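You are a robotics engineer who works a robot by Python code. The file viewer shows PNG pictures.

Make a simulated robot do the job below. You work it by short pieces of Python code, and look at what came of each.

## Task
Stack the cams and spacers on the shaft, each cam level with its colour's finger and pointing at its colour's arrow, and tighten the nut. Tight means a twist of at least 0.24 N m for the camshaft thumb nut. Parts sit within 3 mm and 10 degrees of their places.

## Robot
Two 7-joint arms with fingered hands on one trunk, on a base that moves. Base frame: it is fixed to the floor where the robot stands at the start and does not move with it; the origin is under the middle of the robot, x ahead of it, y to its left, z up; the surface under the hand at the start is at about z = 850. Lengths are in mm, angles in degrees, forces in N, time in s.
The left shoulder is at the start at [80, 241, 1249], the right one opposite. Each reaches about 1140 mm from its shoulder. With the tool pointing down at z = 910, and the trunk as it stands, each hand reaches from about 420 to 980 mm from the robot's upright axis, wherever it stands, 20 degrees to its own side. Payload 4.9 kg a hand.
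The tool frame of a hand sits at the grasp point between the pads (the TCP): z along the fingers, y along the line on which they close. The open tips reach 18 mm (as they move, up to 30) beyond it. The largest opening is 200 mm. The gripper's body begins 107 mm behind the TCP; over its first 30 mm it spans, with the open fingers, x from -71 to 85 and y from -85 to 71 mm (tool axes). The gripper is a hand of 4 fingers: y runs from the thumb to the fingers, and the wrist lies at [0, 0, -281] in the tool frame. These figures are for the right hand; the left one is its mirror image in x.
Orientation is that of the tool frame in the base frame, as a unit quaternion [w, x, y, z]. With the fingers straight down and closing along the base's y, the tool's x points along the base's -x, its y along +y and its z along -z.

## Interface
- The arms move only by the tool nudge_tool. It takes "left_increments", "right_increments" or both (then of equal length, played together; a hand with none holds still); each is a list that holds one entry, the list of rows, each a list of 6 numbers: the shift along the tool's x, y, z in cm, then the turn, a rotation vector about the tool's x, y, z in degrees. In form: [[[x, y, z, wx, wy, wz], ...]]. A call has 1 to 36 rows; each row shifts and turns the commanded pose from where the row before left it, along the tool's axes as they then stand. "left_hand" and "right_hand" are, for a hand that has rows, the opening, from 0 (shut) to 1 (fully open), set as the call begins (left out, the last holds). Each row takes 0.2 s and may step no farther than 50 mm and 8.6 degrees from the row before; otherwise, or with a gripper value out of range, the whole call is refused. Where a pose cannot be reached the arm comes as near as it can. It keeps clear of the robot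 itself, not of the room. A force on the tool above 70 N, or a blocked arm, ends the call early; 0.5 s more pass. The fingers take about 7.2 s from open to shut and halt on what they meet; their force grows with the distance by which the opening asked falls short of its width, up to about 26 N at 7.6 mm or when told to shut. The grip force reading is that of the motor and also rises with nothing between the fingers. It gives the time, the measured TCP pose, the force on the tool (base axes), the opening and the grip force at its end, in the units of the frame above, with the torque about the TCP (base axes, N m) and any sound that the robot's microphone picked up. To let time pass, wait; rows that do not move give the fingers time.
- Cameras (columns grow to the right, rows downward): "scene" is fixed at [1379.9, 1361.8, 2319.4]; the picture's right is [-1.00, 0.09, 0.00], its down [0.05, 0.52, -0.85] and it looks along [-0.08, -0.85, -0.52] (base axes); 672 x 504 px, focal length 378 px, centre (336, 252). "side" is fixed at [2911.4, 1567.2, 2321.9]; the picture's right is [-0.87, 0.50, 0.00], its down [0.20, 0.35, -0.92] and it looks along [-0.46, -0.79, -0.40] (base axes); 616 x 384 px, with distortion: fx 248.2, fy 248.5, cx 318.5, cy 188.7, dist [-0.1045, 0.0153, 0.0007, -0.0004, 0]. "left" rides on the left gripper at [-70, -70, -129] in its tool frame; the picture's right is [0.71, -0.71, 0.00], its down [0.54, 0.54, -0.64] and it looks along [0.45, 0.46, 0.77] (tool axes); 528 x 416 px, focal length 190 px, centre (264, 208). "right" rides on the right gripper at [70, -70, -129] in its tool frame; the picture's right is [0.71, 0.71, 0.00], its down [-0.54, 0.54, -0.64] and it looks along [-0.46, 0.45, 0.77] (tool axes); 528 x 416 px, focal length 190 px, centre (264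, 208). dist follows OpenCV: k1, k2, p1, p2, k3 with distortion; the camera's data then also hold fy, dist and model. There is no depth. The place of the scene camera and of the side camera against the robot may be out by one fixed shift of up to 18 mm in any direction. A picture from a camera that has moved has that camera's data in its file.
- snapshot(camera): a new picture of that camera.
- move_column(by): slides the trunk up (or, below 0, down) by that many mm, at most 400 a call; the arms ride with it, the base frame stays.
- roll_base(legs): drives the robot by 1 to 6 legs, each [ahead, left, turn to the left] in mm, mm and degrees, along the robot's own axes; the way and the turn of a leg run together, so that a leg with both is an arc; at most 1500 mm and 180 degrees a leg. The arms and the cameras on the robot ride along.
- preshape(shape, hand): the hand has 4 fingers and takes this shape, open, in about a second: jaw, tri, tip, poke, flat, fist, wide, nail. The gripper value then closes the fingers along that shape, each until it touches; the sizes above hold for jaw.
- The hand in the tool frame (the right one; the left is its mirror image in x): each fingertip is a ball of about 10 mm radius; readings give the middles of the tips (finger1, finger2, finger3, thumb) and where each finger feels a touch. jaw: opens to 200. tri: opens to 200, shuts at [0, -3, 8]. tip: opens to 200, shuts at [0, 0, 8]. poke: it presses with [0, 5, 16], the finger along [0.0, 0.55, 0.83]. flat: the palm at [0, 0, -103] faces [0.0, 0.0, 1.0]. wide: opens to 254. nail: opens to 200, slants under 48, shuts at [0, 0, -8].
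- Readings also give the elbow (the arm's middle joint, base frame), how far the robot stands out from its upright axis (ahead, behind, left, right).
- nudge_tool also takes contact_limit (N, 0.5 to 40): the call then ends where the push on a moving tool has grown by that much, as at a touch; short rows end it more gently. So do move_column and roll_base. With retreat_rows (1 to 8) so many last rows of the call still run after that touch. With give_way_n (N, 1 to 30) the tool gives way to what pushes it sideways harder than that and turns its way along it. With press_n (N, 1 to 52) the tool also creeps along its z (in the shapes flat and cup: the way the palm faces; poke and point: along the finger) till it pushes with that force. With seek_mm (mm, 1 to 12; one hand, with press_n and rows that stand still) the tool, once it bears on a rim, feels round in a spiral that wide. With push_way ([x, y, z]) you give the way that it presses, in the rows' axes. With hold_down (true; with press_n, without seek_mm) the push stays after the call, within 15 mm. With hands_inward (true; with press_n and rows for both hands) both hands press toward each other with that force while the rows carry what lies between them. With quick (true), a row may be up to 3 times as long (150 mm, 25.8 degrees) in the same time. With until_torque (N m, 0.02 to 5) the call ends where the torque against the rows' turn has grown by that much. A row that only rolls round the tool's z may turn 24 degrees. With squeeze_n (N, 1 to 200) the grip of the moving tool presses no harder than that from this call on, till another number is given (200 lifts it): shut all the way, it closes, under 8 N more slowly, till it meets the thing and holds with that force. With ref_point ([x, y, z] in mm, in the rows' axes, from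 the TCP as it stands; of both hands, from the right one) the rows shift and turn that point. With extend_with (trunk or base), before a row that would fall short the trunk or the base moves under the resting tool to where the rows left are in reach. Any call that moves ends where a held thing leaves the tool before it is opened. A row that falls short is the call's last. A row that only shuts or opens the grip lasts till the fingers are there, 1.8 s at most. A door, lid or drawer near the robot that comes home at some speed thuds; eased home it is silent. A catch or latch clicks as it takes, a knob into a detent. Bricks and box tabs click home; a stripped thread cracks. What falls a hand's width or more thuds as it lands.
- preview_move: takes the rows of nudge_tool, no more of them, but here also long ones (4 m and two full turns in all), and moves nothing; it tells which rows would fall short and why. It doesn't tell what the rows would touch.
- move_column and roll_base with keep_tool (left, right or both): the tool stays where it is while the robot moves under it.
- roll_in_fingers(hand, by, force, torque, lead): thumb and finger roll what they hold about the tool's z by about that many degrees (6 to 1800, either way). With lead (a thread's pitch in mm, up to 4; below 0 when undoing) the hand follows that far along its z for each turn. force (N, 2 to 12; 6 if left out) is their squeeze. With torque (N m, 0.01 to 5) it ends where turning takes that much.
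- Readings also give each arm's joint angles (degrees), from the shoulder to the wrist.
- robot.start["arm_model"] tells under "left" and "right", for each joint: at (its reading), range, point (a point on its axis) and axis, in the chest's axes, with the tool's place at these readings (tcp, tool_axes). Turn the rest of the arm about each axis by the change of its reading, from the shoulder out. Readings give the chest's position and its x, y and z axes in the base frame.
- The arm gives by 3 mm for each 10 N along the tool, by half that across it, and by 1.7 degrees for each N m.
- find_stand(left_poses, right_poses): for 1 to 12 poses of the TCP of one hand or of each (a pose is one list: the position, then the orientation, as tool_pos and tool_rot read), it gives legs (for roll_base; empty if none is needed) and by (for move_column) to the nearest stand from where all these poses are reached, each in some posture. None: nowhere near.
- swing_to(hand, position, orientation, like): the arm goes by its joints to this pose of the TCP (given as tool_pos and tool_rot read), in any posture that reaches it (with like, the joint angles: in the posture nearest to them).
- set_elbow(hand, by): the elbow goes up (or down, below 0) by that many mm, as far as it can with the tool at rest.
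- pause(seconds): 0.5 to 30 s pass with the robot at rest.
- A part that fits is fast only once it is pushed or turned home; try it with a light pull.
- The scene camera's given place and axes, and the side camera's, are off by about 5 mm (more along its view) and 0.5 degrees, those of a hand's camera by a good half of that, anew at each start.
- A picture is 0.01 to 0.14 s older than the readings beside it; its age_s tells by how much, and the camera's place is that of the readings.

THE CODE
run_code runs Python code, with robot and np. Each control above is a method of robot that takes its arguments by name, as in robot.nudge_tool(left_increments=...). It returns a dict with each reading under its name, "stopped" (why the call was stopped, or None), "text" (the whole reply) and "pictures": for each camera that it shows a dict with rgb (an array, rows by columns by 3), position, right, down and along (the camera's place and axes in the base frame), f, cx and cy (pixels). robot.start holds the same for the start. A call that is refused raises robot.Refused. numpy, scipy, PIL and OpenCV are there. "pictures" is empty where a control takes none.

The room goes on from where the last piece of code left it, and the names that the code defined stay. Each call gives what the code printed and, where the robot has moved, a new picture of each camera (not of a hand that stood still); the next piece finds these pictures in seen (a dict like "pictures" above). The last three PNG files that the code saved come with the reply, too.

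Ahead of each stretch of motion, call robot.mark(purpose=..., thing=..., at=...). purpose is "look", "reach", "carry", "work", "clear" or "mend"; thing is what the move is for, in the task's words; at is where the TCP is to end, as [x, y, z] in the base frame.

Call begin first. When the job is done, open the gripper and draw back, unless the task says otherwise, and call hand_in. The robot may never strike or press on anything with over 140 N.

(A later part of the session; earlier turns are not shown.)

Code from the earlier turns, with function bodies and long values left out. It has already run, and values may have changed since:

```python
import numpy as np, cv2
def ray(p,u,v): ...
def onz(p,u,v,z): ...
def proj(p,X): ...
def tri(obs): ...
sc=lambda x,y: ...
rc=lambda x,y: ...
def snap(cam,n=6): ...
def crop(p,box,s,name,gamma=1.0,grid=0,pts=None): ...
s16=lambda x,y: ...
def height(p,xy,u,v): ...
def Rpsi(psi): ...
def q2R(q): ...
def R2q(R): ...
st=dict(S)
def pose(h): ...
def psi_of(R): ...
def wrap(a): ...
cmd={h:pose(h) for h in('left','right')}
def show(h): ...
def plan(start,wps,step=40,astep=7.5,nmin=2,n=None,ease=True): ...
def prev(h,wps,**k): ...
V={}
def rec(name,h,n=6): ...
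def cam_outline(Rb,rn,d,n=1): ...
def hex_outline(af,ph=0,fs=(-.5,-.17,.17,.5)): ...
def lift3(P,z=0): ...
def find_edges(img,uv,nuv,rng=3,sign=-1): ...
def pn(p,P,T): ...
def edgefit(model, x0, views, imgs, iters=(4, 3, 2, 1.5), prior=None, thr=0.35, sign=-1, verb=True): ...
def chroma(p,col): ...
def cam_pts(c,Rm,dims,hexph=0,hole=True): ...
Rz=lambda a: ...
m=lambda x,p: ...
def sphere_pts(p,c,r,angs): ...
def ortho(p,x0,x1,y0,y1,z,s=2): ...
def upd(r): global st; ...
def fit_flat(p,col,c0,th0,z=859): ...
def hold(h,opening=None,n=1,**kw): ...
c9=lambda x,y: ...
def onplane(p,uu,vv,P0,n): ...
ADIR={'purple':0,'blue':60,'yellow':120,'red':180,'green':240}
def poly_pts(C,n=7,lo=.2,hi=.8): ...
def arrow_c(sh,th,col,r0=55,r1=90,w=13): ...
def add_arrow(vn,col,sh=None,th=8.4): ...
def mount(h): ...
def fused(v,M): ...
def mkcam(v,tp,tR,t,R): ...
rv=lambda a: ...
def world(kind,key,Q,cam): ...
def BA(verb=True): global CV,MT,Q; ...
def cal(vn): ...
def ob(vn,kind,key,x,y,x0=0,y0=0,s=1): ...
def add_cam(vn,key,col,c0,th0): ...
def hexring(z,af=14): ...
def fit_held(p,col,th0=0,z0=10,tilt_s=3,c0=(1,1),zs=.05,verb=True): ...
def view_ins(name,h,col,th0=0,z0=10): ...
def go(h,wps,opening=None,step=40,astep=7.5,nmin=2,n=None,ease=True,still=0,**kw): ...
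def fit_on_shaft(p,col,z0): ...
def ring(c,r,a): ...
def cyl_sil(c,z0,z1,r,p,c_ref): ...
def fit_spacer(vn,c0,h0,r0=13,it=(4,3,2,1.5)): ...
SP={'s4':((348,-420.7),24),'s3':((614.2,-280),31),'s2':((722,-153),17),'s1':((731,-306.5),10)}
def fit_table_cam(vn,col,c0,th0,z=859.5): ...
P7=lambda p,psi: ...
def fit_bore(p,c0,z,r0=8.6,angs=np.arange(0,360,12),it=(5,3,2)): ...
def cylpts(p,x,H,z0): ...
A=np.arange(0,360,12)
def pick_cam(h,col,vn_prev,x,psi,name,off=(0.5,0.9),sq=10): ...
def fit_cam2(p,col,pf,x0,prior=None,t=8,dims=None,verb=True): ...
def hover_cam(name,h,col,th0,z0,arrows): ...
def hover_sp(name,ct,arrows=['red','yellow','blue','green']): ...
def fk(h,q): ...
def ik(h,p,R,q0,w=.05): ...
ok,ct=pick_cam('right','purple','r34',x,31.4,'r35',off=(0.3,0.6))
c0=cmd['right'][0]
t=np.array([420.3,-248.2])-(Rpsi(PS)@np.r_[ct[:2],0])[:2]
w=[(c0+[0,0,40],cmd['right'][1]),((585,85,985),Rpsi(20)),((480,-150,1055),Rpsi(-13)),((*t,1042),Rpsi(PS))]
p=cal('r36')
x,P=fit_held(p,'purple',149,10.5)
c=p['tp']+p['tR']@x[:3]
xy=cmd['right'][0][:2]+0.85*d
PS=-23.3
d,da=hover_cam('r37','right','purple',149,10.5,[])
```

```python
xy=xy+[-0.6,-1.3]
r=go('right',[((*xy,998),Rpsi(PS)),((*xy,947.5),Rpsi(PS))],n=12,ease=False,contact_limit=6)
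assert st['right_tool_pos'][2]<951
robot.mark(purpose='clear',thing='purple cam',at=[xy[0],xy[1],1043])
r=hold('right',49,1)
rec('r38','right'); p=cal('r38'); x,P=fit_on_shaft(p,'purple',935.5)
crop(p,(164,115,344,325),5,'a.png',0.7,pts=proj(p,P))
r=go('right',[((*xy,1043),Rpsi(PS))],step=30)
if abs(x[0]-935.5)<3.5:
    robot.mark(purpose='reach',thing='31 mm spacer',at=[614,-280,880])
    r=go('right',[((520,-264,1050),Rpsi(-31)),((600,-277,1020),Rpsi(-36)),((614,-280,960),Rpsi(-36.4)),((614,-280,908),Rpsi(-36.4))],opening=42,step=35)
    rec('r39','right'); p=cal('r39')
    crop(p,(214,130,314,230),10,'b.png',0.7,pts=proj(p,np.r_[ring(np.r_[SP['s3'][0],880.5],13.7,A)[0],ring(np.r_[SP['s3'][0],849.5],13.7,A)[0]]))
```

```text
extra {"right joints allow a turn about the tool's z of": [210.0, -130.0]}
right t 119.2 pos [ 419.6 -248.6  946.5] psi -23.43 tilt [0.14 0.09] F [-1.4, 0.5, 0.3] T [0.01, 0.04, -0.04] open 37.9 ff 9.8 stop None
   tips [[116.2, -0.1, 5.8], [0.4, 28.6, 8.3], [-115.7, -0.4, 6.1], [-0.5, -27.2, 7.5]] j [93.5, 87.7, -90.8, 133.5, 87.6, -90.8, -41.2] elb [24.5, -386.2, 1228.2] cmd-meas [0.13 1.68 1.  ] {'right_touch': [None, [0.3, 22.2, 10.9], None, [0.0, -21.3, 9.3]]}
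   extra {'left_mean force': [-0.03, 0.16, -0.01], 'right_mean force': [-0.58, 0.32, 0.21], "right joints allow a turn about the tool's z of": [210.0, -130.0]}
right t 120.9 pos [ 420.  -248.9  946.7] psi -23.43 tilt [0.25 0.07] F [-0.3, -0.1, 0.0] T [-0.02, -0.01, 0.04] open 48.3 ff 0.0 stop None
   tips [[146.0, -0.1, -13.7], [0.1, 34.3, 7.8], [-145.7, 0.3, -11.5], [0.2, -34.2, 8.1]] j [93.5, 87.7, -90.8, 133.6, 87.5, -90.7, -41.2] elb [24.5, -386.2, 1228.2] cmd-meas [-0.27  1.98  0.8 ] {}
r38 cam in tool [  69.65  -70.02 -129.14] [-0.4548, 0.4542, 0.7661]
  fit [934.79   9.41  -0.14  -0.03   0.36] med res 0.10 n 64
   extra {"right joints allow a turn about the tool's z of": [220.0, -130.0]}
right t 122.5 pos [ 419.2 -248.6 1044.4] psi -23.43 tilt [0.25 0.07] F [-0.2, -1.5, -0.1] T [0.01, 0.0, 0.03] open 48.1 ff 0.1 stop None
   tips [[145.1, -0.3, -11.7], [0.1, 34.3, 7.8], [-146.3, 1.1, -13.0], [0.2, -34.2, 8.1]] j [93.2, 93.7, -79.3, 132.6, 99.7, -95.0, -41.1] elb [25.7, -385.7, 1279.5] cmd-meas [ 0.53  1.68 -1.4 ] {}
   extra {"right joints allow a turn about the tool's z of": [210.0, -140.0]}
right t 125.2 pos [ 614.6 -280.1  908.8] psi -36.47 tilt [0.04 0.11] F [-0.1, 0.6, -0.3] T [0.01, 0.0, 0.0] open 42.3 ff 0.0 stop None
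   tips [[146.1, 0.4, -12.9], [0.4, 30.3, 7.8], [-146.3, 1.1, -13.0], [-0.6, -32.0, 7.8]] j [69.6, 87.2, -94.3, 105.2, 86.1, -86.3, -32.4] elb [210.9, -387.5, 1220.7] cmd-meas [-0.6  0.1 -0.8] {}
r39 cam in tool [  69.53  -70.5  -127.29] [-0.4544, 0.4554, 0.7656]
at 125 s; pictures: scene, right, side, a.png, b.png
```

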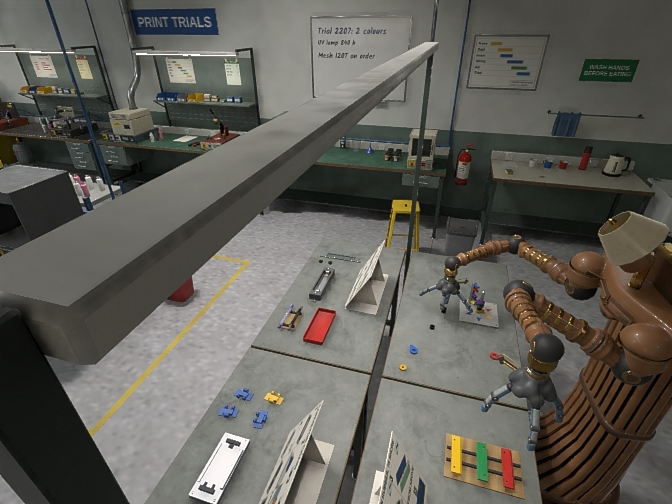

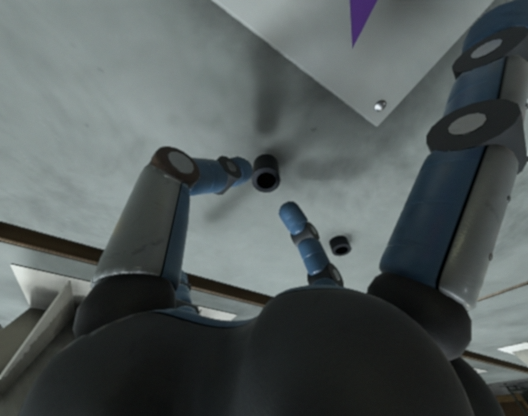

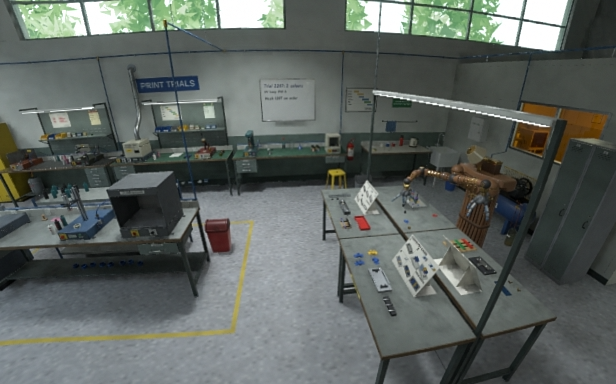

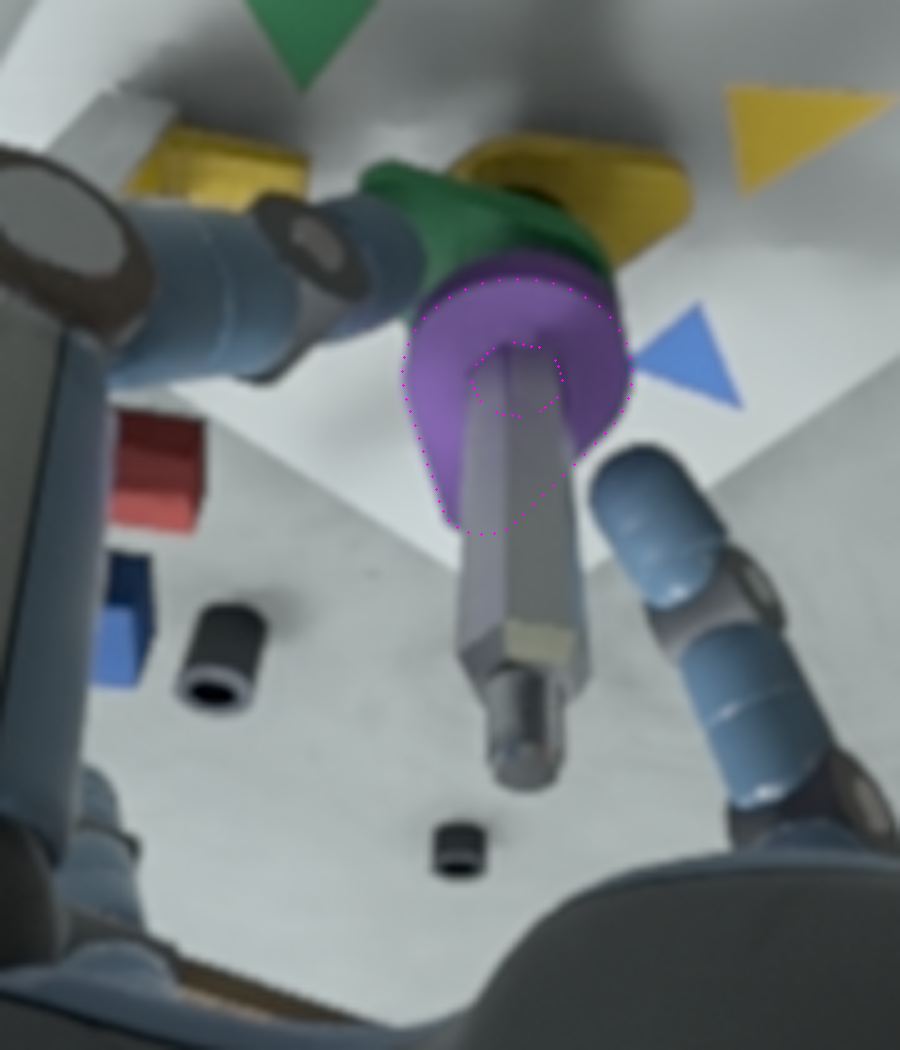

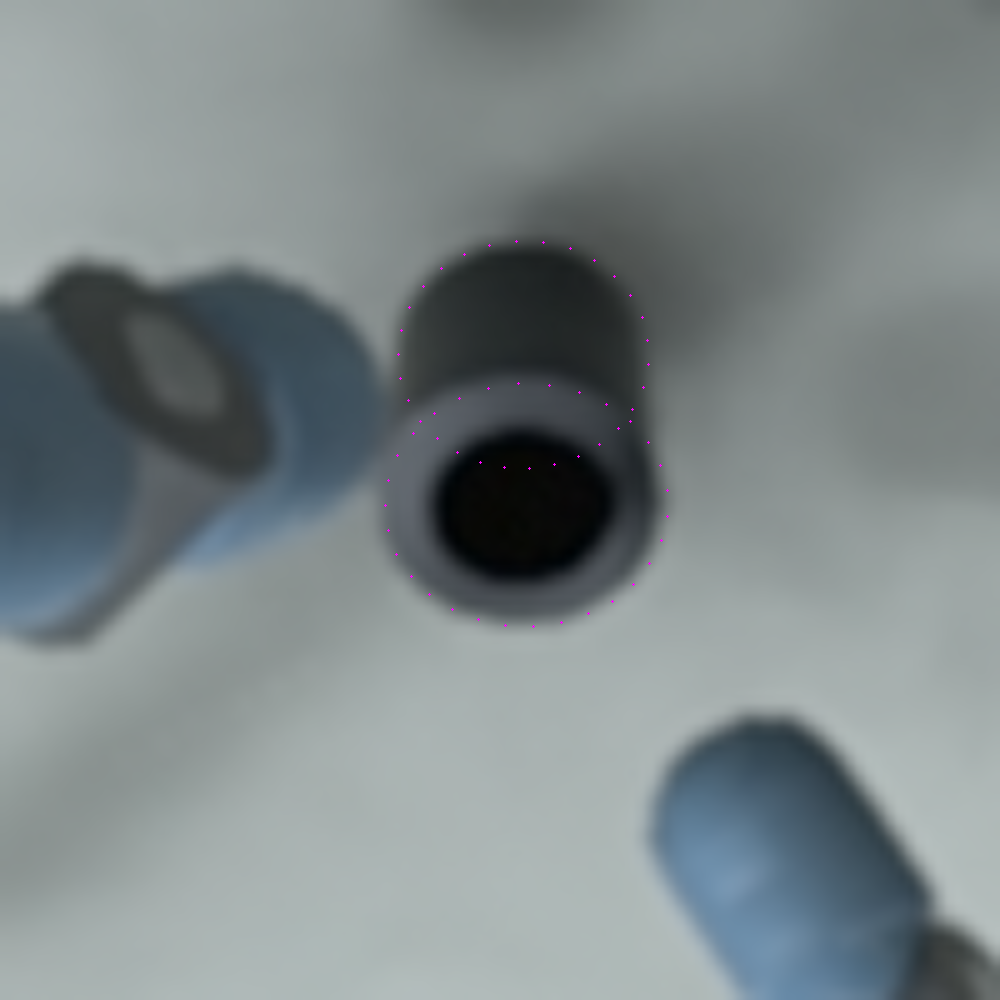

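```python
PS=-36.4
def pick_sp(vn,key,zg,name):
    H=SP[key][1]; zt=849.5+H; p=cal(vn)
    x=fit_bore(p,SP[key][0],zt); d=x[:2]-(Rpsi(PS)@np.array([.2,.5,0]))[:2]-p['tp'][:2]; print(d)
    xy=cmd['right'][0][:2]+0.85*d
    r=go('right',[((*xy,cmd['right'][0][2]-8),Rpsi(PS)),((*xy,zg),Rpsi(PS))],n=7,ease=False,contact_limit=3)
    rec(name,'right'); p=cal(name); x=fit_bore(p,x,zt); ct=p['tR'].T@(np.r_[x[:2],zt]-p['tp']); print('in tool',ct)
    ok=np.abs(ct[:2]-[.2,.5]).max()<1.8 and abs(x[2]-8.8)<.7 and not r['stopped']
    if ok:
        hold('right',0,1,squeeze_n=10)
        rec(name+'g','right'); p=cal(name+'g'); x=fit_bore(p,x,zt); ct=p['tR'].T@(np.r_[x[:2],zt]-p['tp']); print('in tool',ct)
    crop(p,(214,140,314,240),10,'b.png',0.7,pts=proj(p,np.r_[ring(np.r_[x[:2],zt],13.7,A)[0],ring(np.r_[x[:2],849.5],13.7,A)[0]]))
    return ok,ct
ok,ct=pick_sp('r39','s3',879.5,'r40')
if ok and 20<st['right_opening']<28:
    robot.mark(purpose='carry',thing='31 mm spacer',at=[420,-248,966])
    c0=cmd['right'][0]; t=np.array([420.1,-247.7])-(Rpsi(PS)@np.r_[ct[:2],0])[:2]
    r=go('right',[((*c0[:2],1005),Rpsi(PS)),((585,-275,1058),Rpsi(PS)),((480,-258,1066),Rpsi(PS)),((*t,1052),Rpsi(PS))],step=33)
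    d=hover_sp('r41',ct,['red','yellow','blue'])
```

```text
fit [ 616.08 -278.62   11.31] med res 0.29 n 27
[1.57 1.1 ]
   extra {"right joints allow a turn about the tool's z of": [210.0, -140.0]}
right t 127.7 pos [ 615.5 -278.4  879.4] psi -36.47 tilt [0.04 0.11] F [0.1, -0.1, -0.3] T [0.0, 0.01, 0.02] open 42.3 ff 0.0 stop None
   tips [[146.1, 0.4, -12.9], [0.4, 30.3, 7.8], [-146.3, 1.1, -13.0], [-0.6, -32.0, 7.8]] j [69.4, 85.1, -96.1, 104.6, 83.6, -85.1, -32.4] elb [211.0, -386.9, 1204.4] cmd-meas [-0.17 -0.67  0.1 ] {}
r40 cam in tool [  70.18  -71.47 -129.29] [-0.454, 0.4571, 0.7648]
  fit [ 616.12 -278.27   11.22] med res 0.31 n 25
in tool [-0.85  1.12 -0.55]
at 128 s; pictures: scene, right, side, b.png
```

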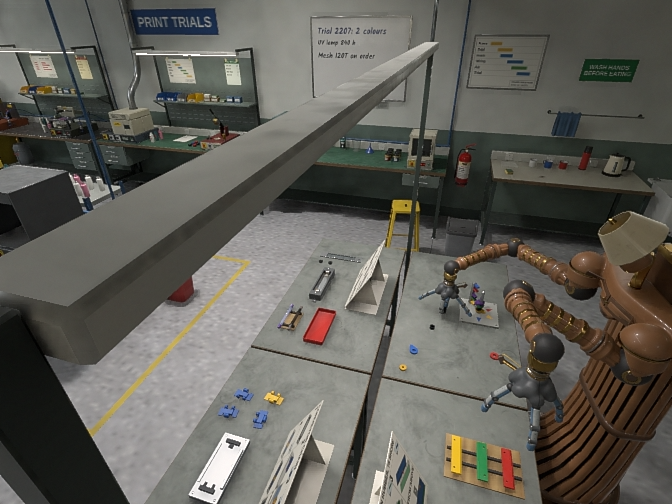

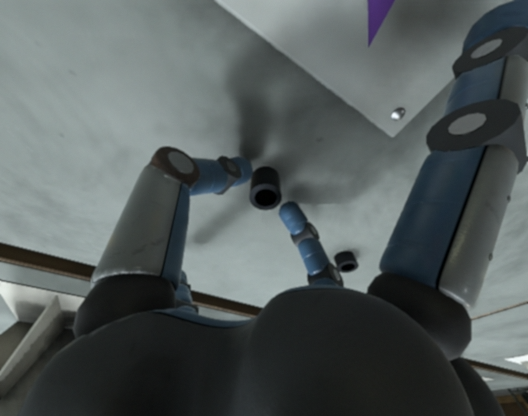

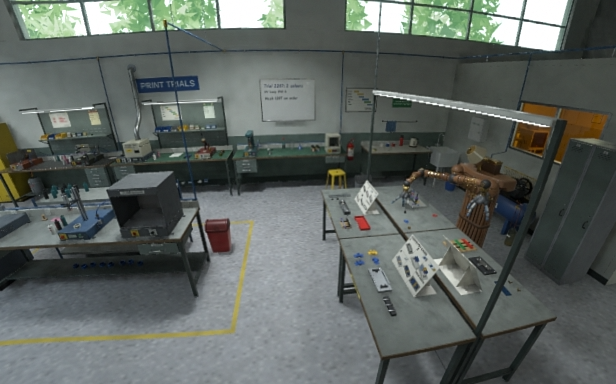

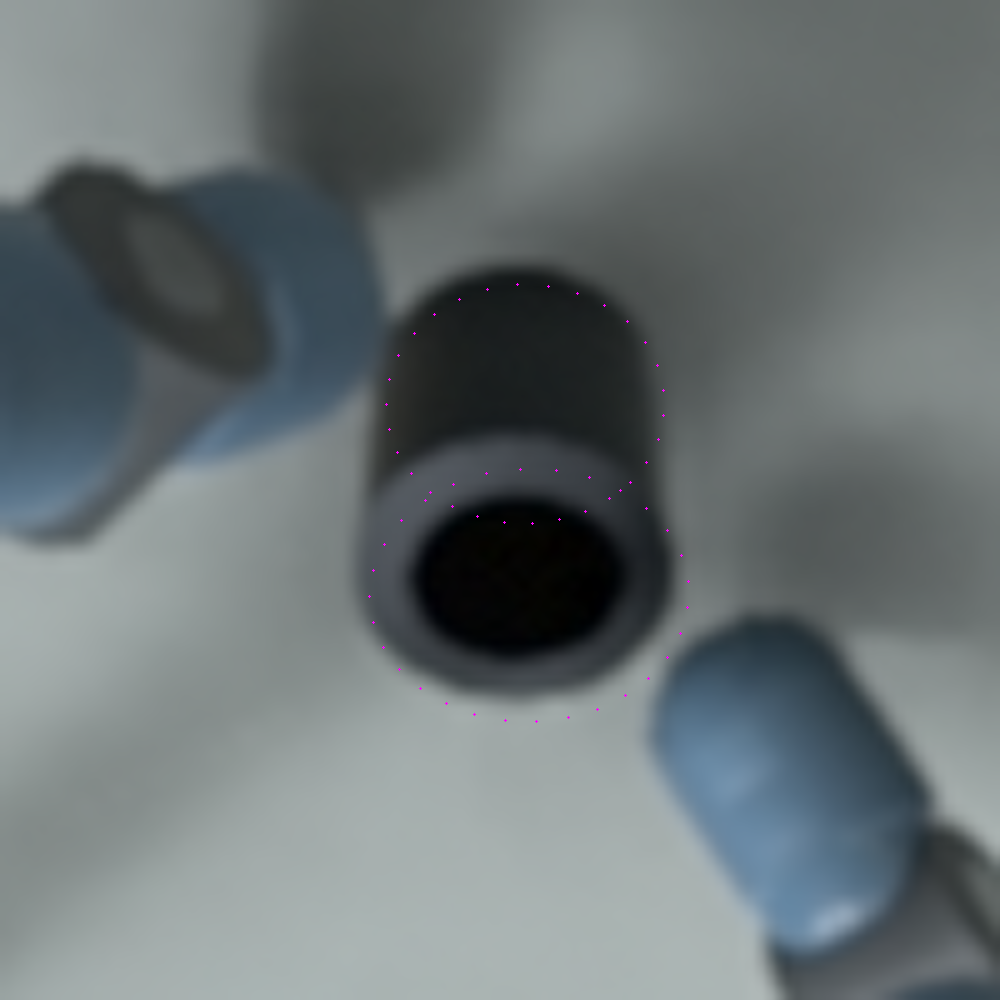

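```python
def fit_bore(p,c0,z,r0=8.8,angs=np.arange(0,360,12),it=(3,2,1.5)):
    img=-np.log(np.asarray(p['rgb'],float).mean(2)+12)
    return edgefit(lambda x,p:ring(np.r_[x[:2],z],x[2],angs),[*c0[:2],r0],[p],[img],iters=it)
p=cal('r40'); x=fit_bore(p,onz(p,214+51.8,140+57.8,880),880); ct=p['tR'].T@(np.r_[x[:2],880]-p['tp']); print(ct)
d=(p['tR']@np.r_[ct[:2]-[.2,.3],0])[:2]; print(d)
c0=cmd['right'][0]
r=go('right',[(c0+np.r_[d,0],Rpsi(PS))],n=1,ease=False,opening=0,still=4,squeeze_n=10)
rec('r40g','right'); p=cal('r40g'); x=fit_bore(p,x,880); ct=p['tR'].T@(np.r_[x[:2],880]-p['tp']); print(ct)
crop(p,(214,140,314,240),10,'b.png',0.7,pts=proj(p,np.r_[ring(np.r_[x[:2],880],13.7,A)[0],ring(np.r_[x[:2],849],13.7,A)[0]]))
if 20<st['right_opening']<27 and st['right_finger_force']>4:
    robot.mark(purpose='carry',thing='31 mm spacer',at=[420,-248,966])
    c0=cmd['right'][0]; t=np.array([420.1,-247.7])-(Rpsi(PS)@np.r_[ct[:2],0])[:2]
    r=go('right',[((*c0[:2],1005),Rpsi(PS)),((585,-275,1058),Rpsi(PS)),((480,-258,1066),Rpsi(PS)),((*t,1052),Rpsi(PS))],step=33)
    d=hover_sp('r41',ct,['red','yellow','blue'])
    p=cal('r41'); c=np.r_[Q['fix'][:2]-d,(p['tp']+p['tR']@ct)[2]]
    crop(p,(224,140,314,230),11,'a.png',0.6,pts=proj(p,np.r_[ring(c,13.7,A)[0],ring(c-[0,0,31],13.7,A)[0],hexring(996)]))
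```

```text
fit [ 614.39 -279.44    8.76] med res 0.12 n 30
[-0.15 -0.85 -0.05]
[-0.4  -1.13]
   extra {'left_mean force': [0.04, 0.16, 0.1], 'right_mean force': [0.04, -0.07, 0.41], "right joints allow a turn about the tool's z of": [210.0, -140.0]}
right t 129.2 pos [ 615.3 -281.1  879.6] psi -36.47 tilt [0.04 0.11] F [-1.2, 0.1, 0.5] T [0.0, -0.02, 0.01] open 22.5 ff 10.7 stop None
   tips [[135.5, -0.1, -6.0], [1.0, 19.7, 7.8], [-136.6, -0.2, -7.1], [0.9, -20.0, 7.8]] j [69.4, 85.0, -96.1, 104.4, 83.6, -85.1, -32.7] elb [210.2, -387.4, 1202.5] cmd-meas [-0.36  0.9  -0.1 ] {'right_touch': [None, [-1.1, 13.2, 8.1], None, [1.3, -12.4, 7.4]]}
r40g cam in tool [  69.57  -69.27 -129.19] [-0.4537, 0.4555, 0.766]
  fit [ 615.75 -279.24    8.89] med res 0.10 n 30
[0.61 1.39 0.05]
   extra {"right joints allow a turn about the tool's z of": [210.0, -140.0]}
right t 132.3 pos [ 420.4 -249.4 1052.5] psi -36.47 tilt [0.18 0.18] F [0.7, -0.2, -0.5] T [0.02, -0.02, -0.01] open 22.6 ff 10.2 stop None
   tips [[116.4, -0.5, 6.6], [1.0, 19.7, 7.8], [-114.7, -0.2, 7.4], [0.9, -20.0, 7.8]] j [93.3, 95.0, -78.8, 131.9, 101.1, -94.6, -28.6] elb [26.4, -383.9, 1292.7] cmd-meas [-0.63  0.22 -0.5 ] {'right_touch': [None, [0.5, 13.2, 8.0], None, [1.1, -13.2, 8.7]]}
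r41 cam in tool [  68.    -71.02 -128.86] [-0.4543, 0.4549, 0.766]
r41 red [0.86 1.82 2.1  1.78 2.32 2.38]
r41 yellow [ 0.04  0.87  0.93 -0.01  1.53 -0.26]
r41 blue [-0.7   1.02 -1.26 -0.36 -1.07 -0.58]
rms 0.8429761849518727 [(('r9', 'arrow', ('green', 0)), [-2.8, 0.9]), (('r0', 'arrow', ('purple', 2)), [-2.8, 0.6]), (('r8', 'post', (1, -1, 1)), [-0.8, -2.7]), (('r1', 'post', (0, -1, 1)), [2.9, -0.5]), (('r2', 'tip', 3), [0.7, 3.1]), (('r14', 'fing', (3, 1)), [-0.7, -3.8]), (('r36', 'arrow', ('green', 0)), [-2.9, -1.6])]
  fit [ 420.65 -249.26    8.86] med res 0.05 n 22
in tool [0.81 0.9  0.05] to go [-0.17  1.09]
at 132 s; pictures: scene, right, side, b.png, a.png
```

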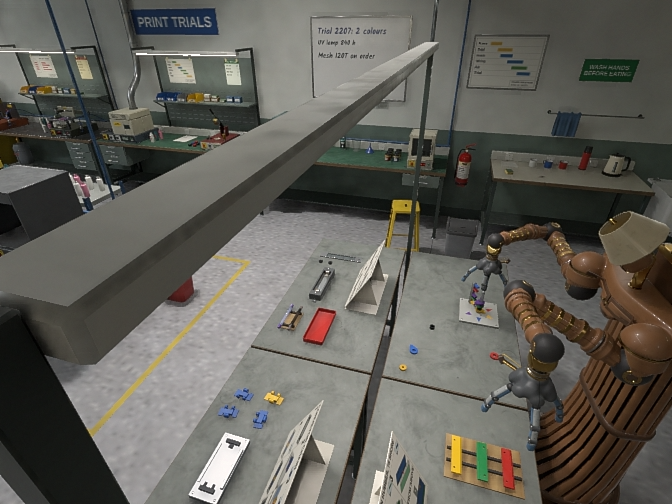

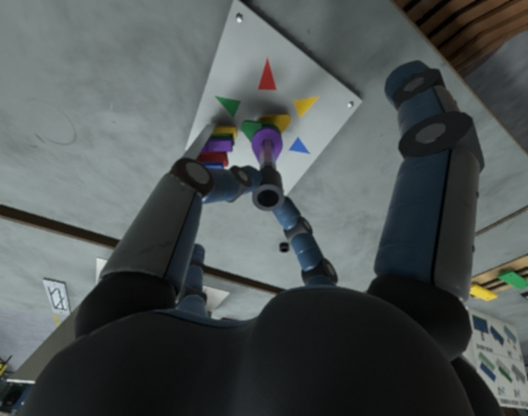

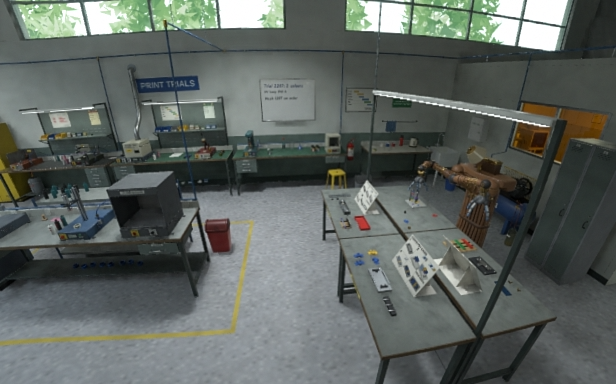

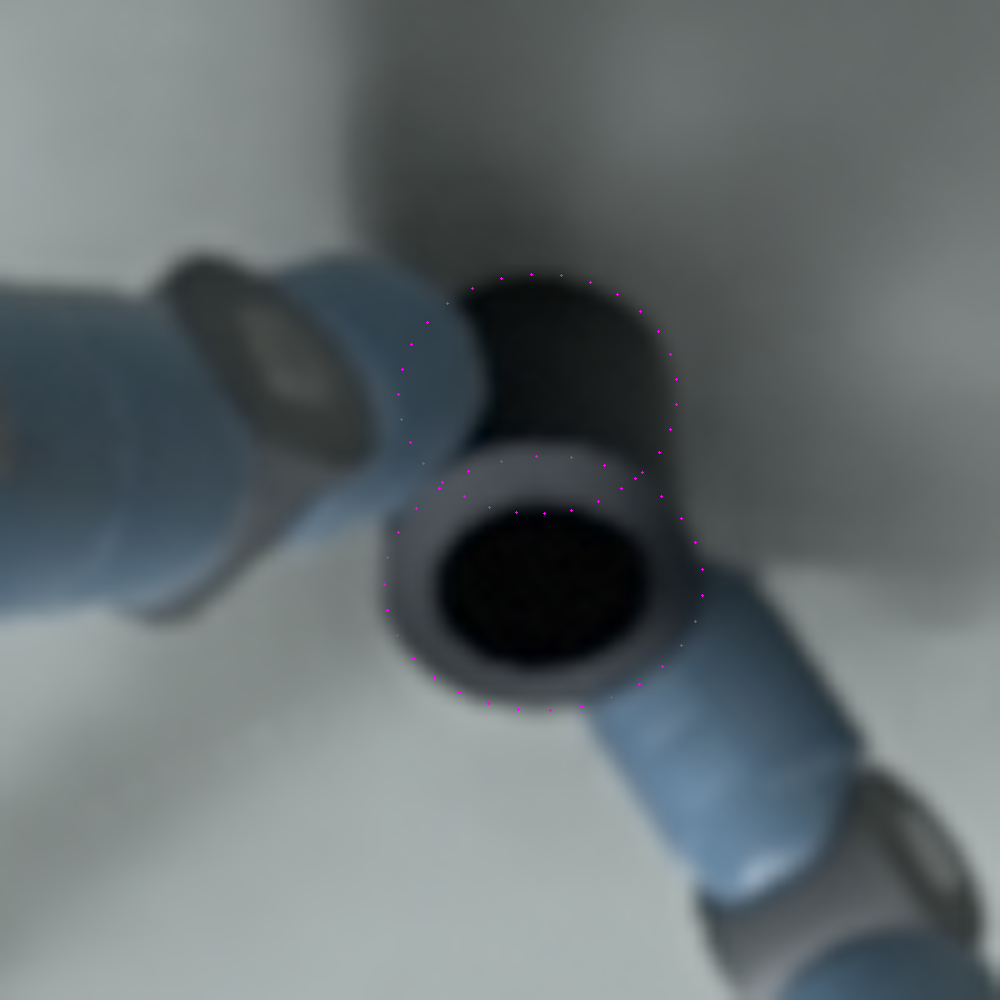

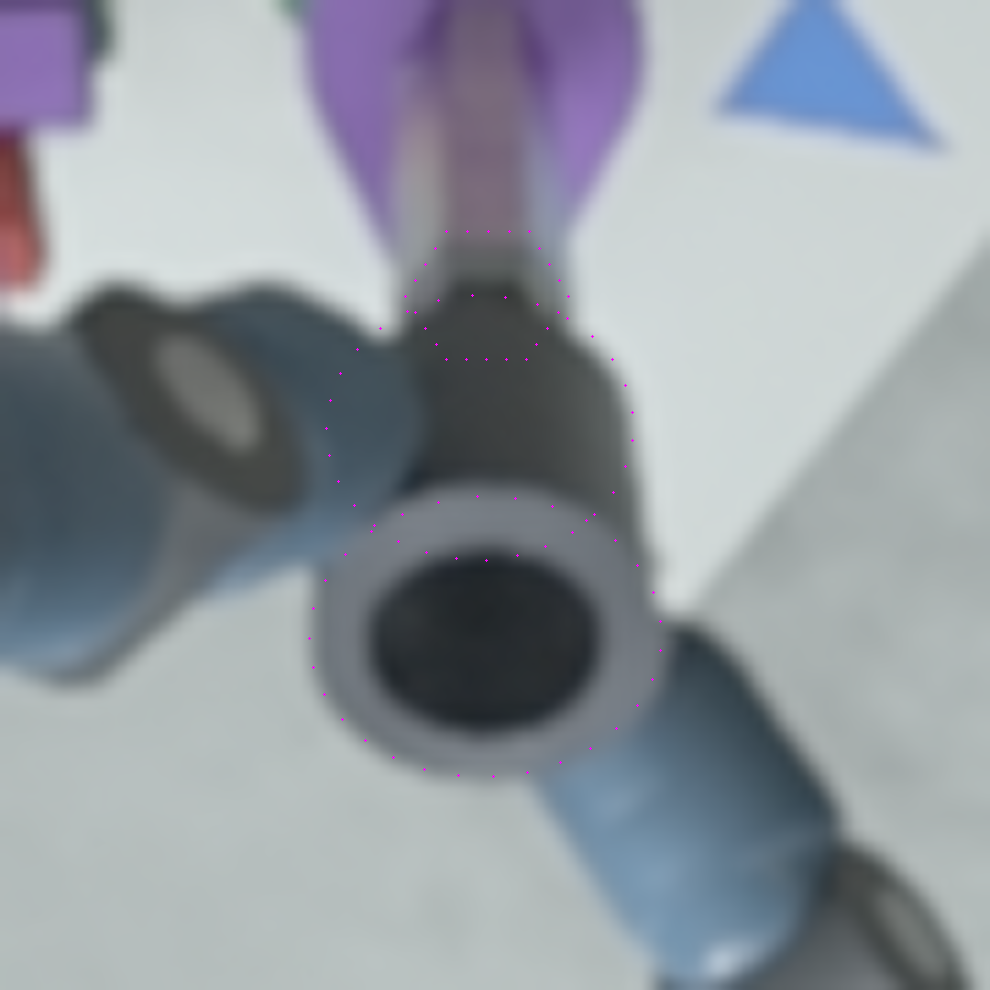

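```python
xy=cmd['right'][0][:2]+[-0.2,0.8]
r=go('right',[((*xy,1046),Rpsi(PS)),((*xy,1006),Rpsi(PS))],n=11,ease=False,contact_limit=6)
assert not r['stopped']
F=np.array(st['right_force'][:2]); xy=xy+np.where(np.abs(F)>1.2,0.3*F,0)
r=go('right',[((*xy,999),Rpsi(PS)),((*xy,967.5),Rpsi(PS))],n=8,ease=False,contact_limit=6)
assert st['right_tool_pos'][2]<972
robot.mark(purpose='clear',thing='31 mm spacer',at=[xy[0],xy[1],1043])
r=hold('right',40,1)
rec('r42','right'); p=cal('r42')
crop(p,(184,110,344,270),6,'a.png',0.7,pts=proj(p,ring(np.r_[Q['fix'][:2],966],13.7,A)[0]))
r=go('right',[((*xy,1042),Rpsi(PS))],step=30)
robot.mark(purpose='reach',thing='red cam',at=[473,79,869])
PS=140.13-180-33
w=[((462,-140,1050),Rpsi(-48)),((492,0,1010),Rpsi(-66)),((477,74,935),Rpsi(PS)),((472.7,78.5,897),Rpsi(PS))]
prev('right',w+[((472.7,78.5,868),Rpsi(PS))])
```

```text
extra {"right joints allow a turn about the tool's z of": [200.0, -140.0]}
right t 134.8 pos [ 420.  -250.3 1006.4] psi -36.47 tilt [0.07 0.22] F [-0.2, 0.0, -1.4] T [0.0, 0.01, -0.03] open 23.5 ff 10.2 stop None
   tips [[116.4, -0.5, 6.6], [-1.2, 20.5, 8.1], [-114.7, -0.2, 7.4], [0.2, -19.2, 6.9]] j [93.5, 92.5, -84.0, 133.0, 95.9, -92.5, -28.4] elb [25.5, -384.1, 1266.7] cmd-meas [-0.43  1.92 -0.4 ] {'right_touch': [None, [-0.8, 14.5, 8.1], None, [-0.2, -11.8, 6.6]]}
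   extra {"right joints allow a turn about the tool's z of": [200.0, -140.0]}
right t 136.8 pos [ 419.6 -250.5  967.5] psi -36.47 tilt [0.07 0.22] F [0.4, 0.5, -1.1] T [0.01, -0.01, 0.01] open 23.4 ff 10.1 stop None
   tips [[116.4, -0.5, 6.6], [0.8, 20.7, 8.0], [-114.7, -0.2, 7.4], [0.3, -20.3, 7.1]] j [93.5, 89.6, -88.5, 133.3, 90.7, -91.1, -28.3] elb [23.6, -385.2, 1240.5] cmd-meas [-0.03  2.12  0.  ] {'right_touch': [None, [0.2, 13.6, 7.3], None, [1.5, -11.7, 7.0]]}
   extra {'left_mean force': [0.15, 0.04, -0.02], 'right_mean force': [-0.29, -0.18, -0.1], "right joints allow a turn about the tool's z of": [200.0, -140.0]}
right t 138.3 pos [ 419.5 -250.5  967.9] psi -36.47 tilt [0.07 0.22] F [-0.4, -0.2, 0.6] T [-0.01, -0.01, -0.04] open 39.9 ff 0.0 stop None
   tips [[144.5, 0.6, -12.3], [-0.1, 28.8, 8.8], [-143.8, -1.0, -11.8], [0.4, -28.6, 7.9]] j [93.5, 89.7, -88.4, 133.3, 90.8, -91.1, -28.3] elb [23.6, -385.2, 1240.5] cmd-meas [ 0.07  2.12 -0.4 ] {}
r42 cam in tool [  69.87  -69.07 -128.38] [-0.4539, 0.4538, 0.7669]
   extra {"right joints allow a turn about the tool's z of": [210.0, -140.0]}
right t 139.8 pos [ 418.6 -248.1 1043.6] psi -36.47 tilt [0.18 0.18] F [0.5, 0.0, 0.8] T [-0.05, 0.01, 0.03] open 39.9 ff 0.1 stop None
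   tips [[146.2, 0.3, -13.1], [1.1, 29.9, 7.2], [-145.9, 0.1, -13.4], [0.4, -28.6, 7.9]] j [93.4, 94.3, -79.6, 132.3, 100.2, -94.5, -28.4] elb [28.0, -385.1, 1282.5] cmd-meas [ 0.97 -0.28 -1.6 ] {}
every row is in reach
right fingertips at the last pose, as now bent (base frame): [[430.0, 217.0, 881.0], [502.0, 87.0, 861.0], [516.0, -62.0, 882.0], [445.0, 69.0, 860.0]]
at 140 s; pictures: scene, right, side, a.png
```

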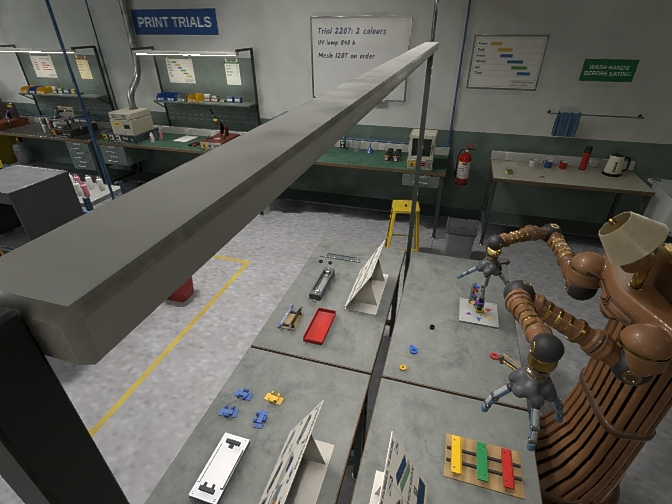

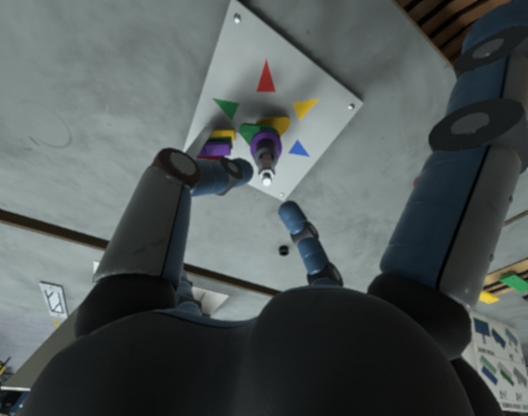

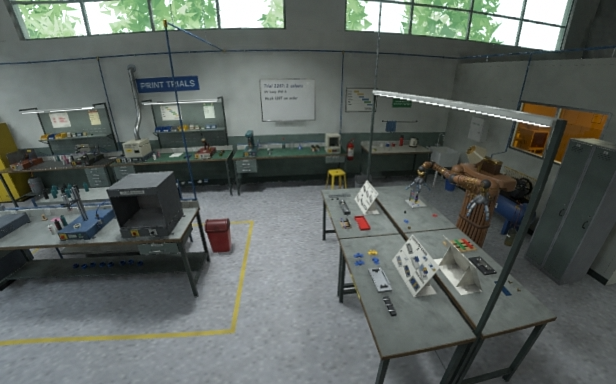

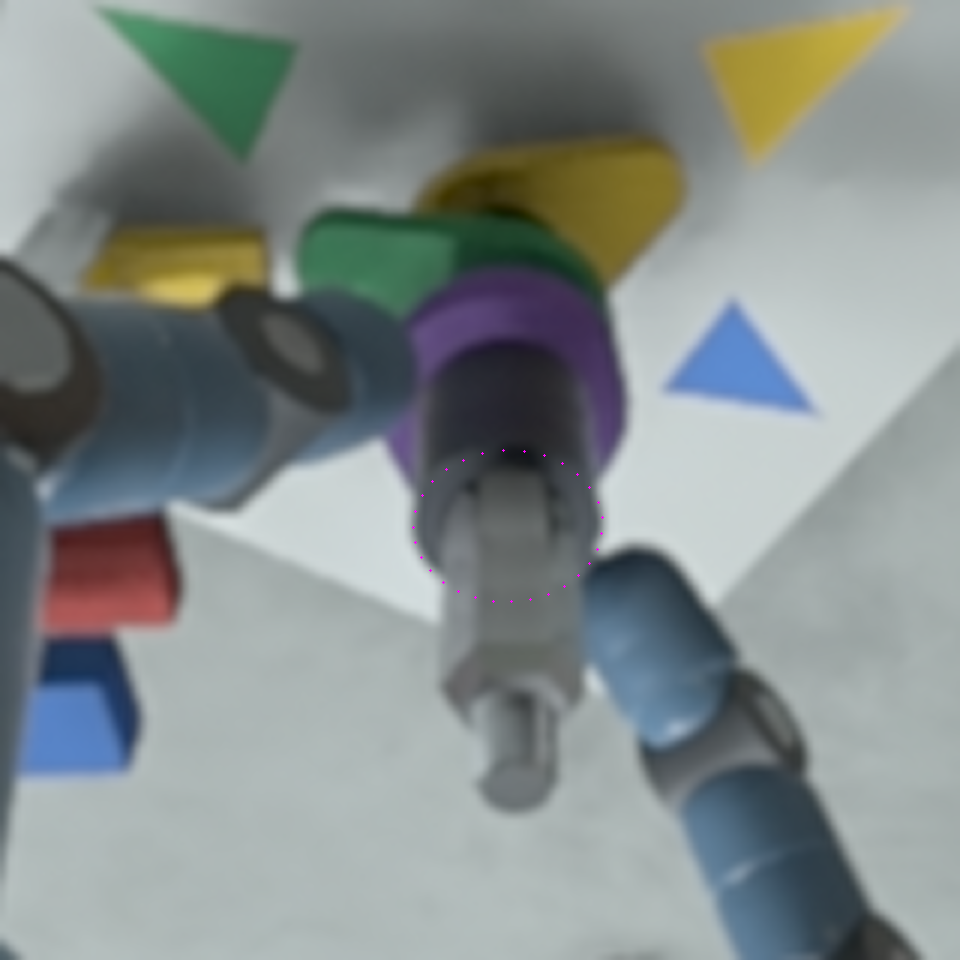

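```python
r=go('right',w,opening=56,step=38)
rec('r43','right'); p=cal('r43')
x,P=fit_table_cam('r43','red',(472.7,78.7),140.1)
crop(p,(204,130,324,250),8,'b.png',0.8,pts=proj(p,P))
if np.abs(x[:2]-[472.7,78.7]).max()<3 and abs(x[2]-140.1)<3 and abs(x[3])<.5:
    ok,ct=pick_cam('right','red','r43',x,PS,'r44',off=(-0.2,1.0))
```

```text
extra {"right joints allow a turn about the tool's z of": [110.0, -240.0]}
right t 142.9 pos [472.8  79.8 897.7] psi -72.75 tilt [0.23 0.12] F [-0.4, 0.1, -0.2] T [-0.03, 0.01, -0.02] open 56.1 ff 0.1 stop None
   tips [[146.2, 0.3, -13.1], [-0.2, 37.0, 8.0], [-145.9, 0.1, -13.4], [0.6, -37.3, 7.7]] j [45.5, 94.1, -103.8, 143.5, 80.8, -78.5, 66.6] elb [382.7, -315.1, 1265.8] cmd-meas [-0.1 -1.3 -0.7] {}
r43 cam in tool [  69.04  -71.44 -126.56] [-0.4538, 0.4545, 0.7665]
  fit [472.14  78.15 140.9   -0.03] med res 0.10 n 52
   extra {"right joints allow a turn about the tool's z of": [110.0, -240.0], 'stopped in row 10 (right hand)': "the force on the tool changed by as much as was asked; the commanded pose now lies on the row's line, as far along as the tool got"}
right t 145.5 pos [473.5  76.7 869. ] psi -72.75 tilt [0.23 0.12] F [0.2, -0.7, 2.0] T [-0.04, 0.05, 0.04] open 56.3 ff 0.1 stop stopped in row 10 (right hand): the force on the tool changed by as much as was asked; the commanded pose now lies on the row's line, as far along as the tool got
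   tips [[146.2, 0.3, -13.1], [-0.4, 38.5, 8.2], [-145.9, 0.1, -13.4], [-0.8, -37.6, 8.4]] j [45.6, 91.8, -107.6, 142.7, 76.4, -78.0, 66.4] elb [380.5, -317.7, 1246.9] cmd-meas [-1.81  0.38  0.  ] {'right_touch': [None, None, None, [0.0, -39.1, 19.1]]}
r44 cam in tool [  69.9   -71.48 -129.36] [-0.4546, 0.4553, 0.7657]
  fit [473.57  78.43 141.05   0.01] med res 0.09 n 56
in tool [ 1.36  1.24 10.05]
   extra {'left_mean force': [-0.02, 0.26, 0.11], 'right_mean force': [0.0, -0.07, 0.96], "right joints allow a turn about the tool's z of": [110.0, -240.0]}
right t 147.0 pos [473.5  77.2 868.9] psi -72.75 tilt [0.23 0.12] F [0.0, 0.4, -0.1] T [0.0, -0.03, 0.01] open 39.9 ff 10.0 stop None
   tips [[135.3, -0.3, -5.1], [-0.2, 28.1, 8.1], [-134.6, -0.1, -3.8], [0.3, -28.6, 6.5]] j [45.6, 91.7, -107.6, 142.7, 76.4, -78.0, 66.5] elb [380.5, -317.7, 1246.9] cmd-meas [-1.81 -0.12  0.1 ] {'right_touch': [None, [-0.2, 20.8, 9.3], None, [0.6, -21.5, 9.0]]}
r44g cam in tool [  69.93  -71.57 -129.36] [-0.4546, 0.4554, 0.7655]
  fit [473.44  78.29 140.4    0.08] med res 0.10 n 51
in tool [0.78 0.95 9.94] ang -146.85412262141585
at 147 s; pictures: scene, right, side, b.png, a.png
```

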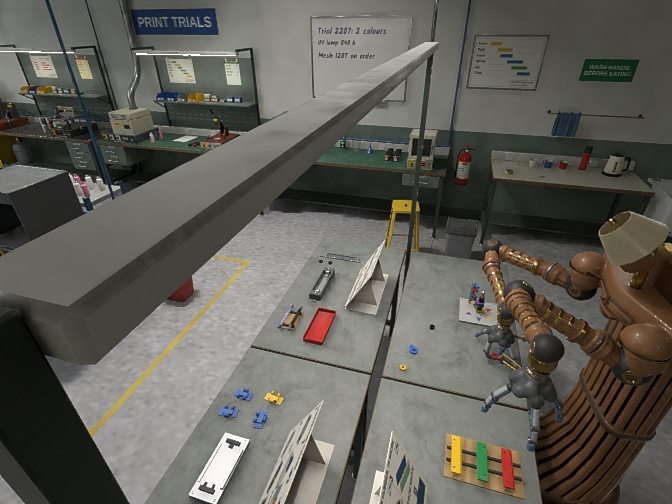

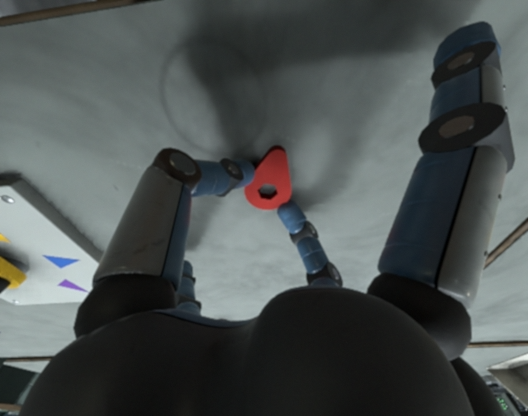

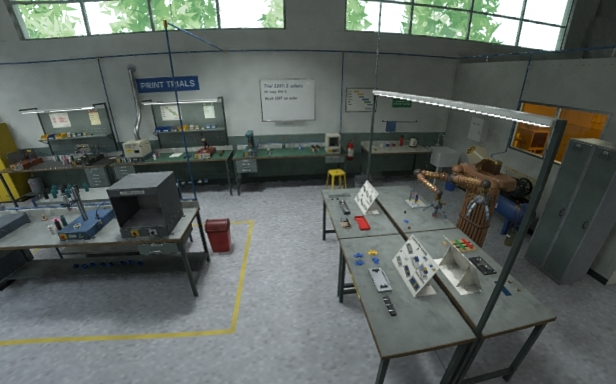

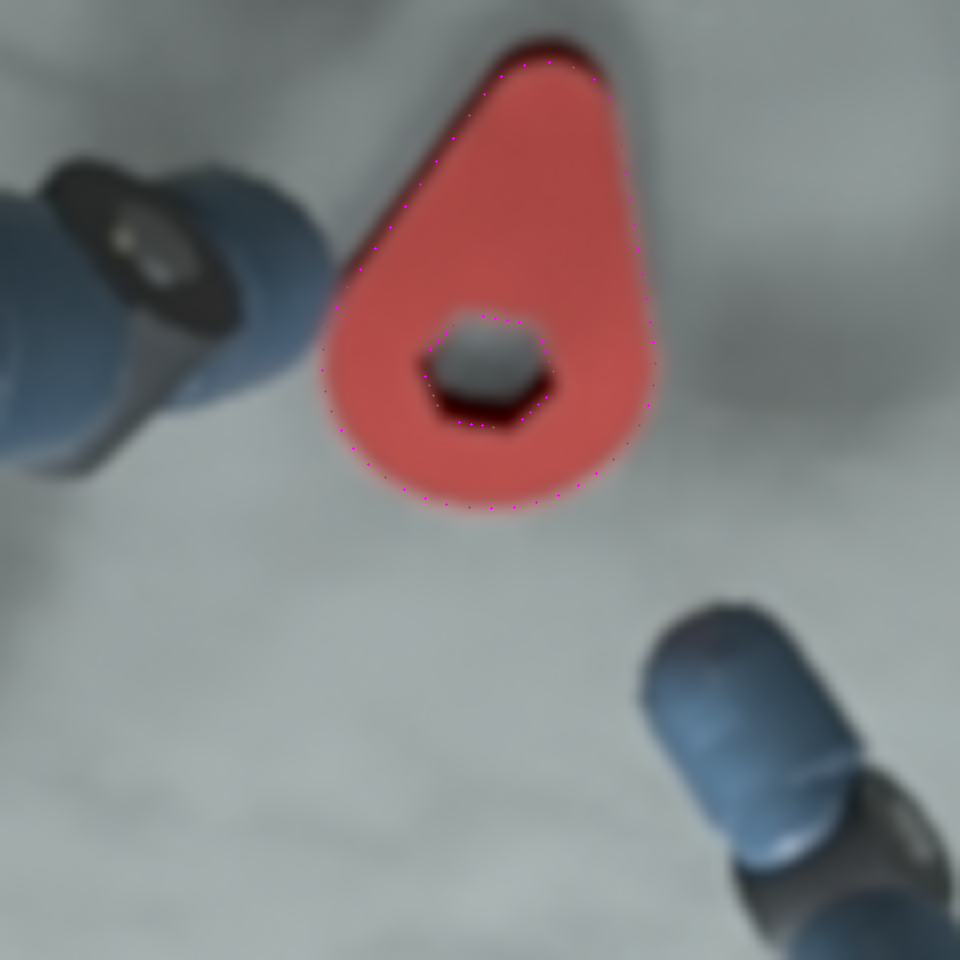

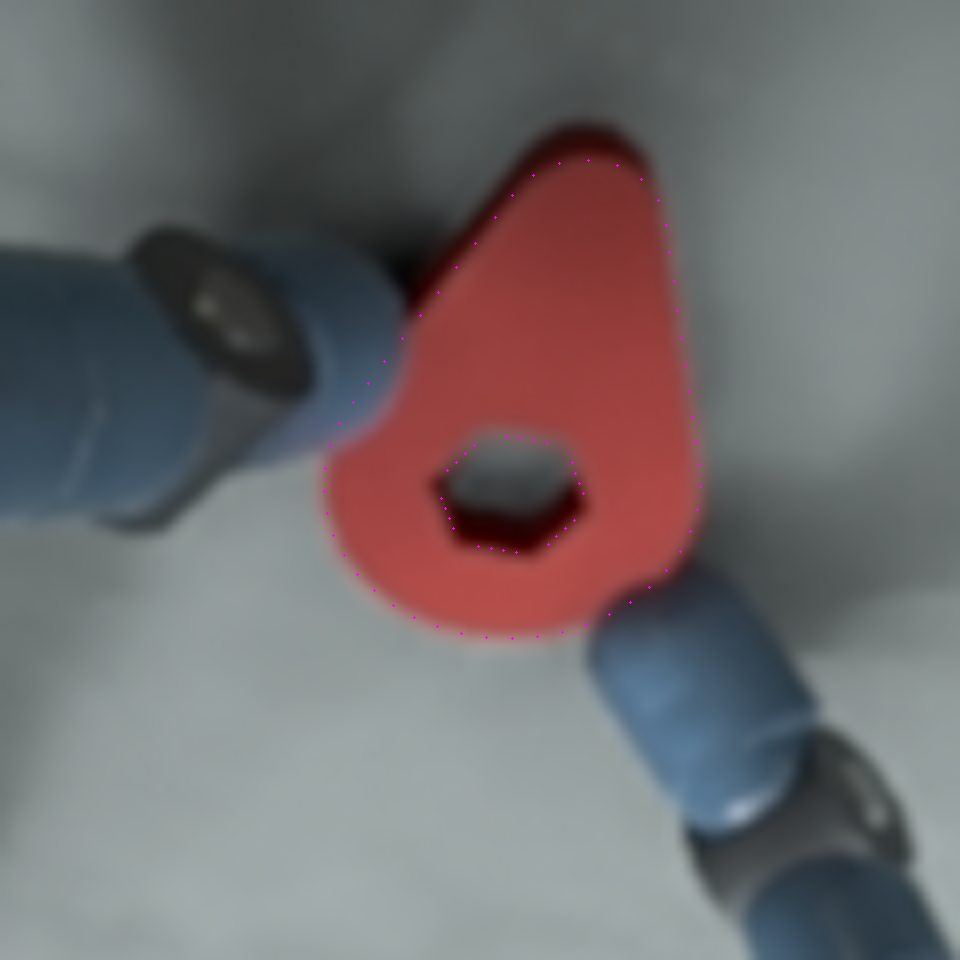

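```python
robot.mark(purpose='carry',thing='red cam',at=[420,-248,987])
PS=-24.4; SHC=np.array([420.1,-247.6])
c0=cmd['right'][0]; t=SHC-(Rpsi(PS)@np.r_[ct[:2],0])[:2]
w=[(c0+[3,-2,45],cmd['right'][1]),((492,10,1010),Rpsi(-60)),((462,-140,1056),Rpsi(-38)),((*t,1041),Rpsi(PS))]
prev('right',w)
r=go('right',w,step=35)
d,da=hover_cam('r45','right','red',-33,10.3,['red','yellow','green'])
```

```text
every row is in reach
right fingertips at the last pose, as now bent (base frame): [[297.0, -194.0, 1045.0], [432.0, -224.0, 1033.0], [543.0, -305.0, 1046.0], [409.0, -275.0, 1034.0]]
   extra {"right joints allow a turn about the tool's z of": [220.0, -130.0]}
right t 150.5 pos [ 420.3 -250.3 1041.4] psi -24.35 tilt [0.14 0.09] F [0.6, 0.1, -0.3] T [-0.01, 0.04, -0.02] open 38.9 ff 10.5 stop None
   tips [[116.3, 0.4, 6.2], [-0.2, 28.1, 8.1], [-116.4, 1.2, 7.3], [0.3, -28.6, 6.5]] j [93.1, 93.2, -79.6, 132.2, 99.2, -95.3, -40.5] elb [25.4, -386.3, 1277.9] cmd-meas [ 0.12  1.52 -0.4 ] {'right_touch': [None, [-0.1, 20.7, 8.7], None, [0.9, -21.0, 10.1]]}
r45 cam in tool [  69.37  -70.8  -128.98] [-0.4525, 0.4536, 0.7678]
r45 red [-1.03  2.27  0.61  2.27  0.65  2.89]
r45 yellow [-1.63  1.33 -0.52  0.21 -0.05  0.32]
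r45 green [-1.39  4.47 -1.16  4.44 -0.88  4.16]
rms 0.8401942494289202 [(('r9', 'arrow', ('green', 0)), [-2.8, 0.9]), (('r0', 'arrow', ('purple', 2)), [-2.7, 0.7]), (('r8', 'post', (1, -1, 1)), [-0.8, -2.8]), (('r1', 'post', (0, -1, 1)), [2.9, -0.5]), (('r2', 'tip', 3), [0.8, 3.2]), (('r14', 'fing', (3, 1)), [-0.7, -3.8]), (('r36', 'arrow', ('green', 0)), [-2.9, -1.6])]
  fit [  0.56   0.42  10.3   -1.33  -1.01 -32.06  -0.3 ] med res 0.10 n 53
hole [ 420.   -250.45 1031.36] to go [0.36 2.31] turn 0.85
at 151 s; pictures: scene, right, side, a.png
```

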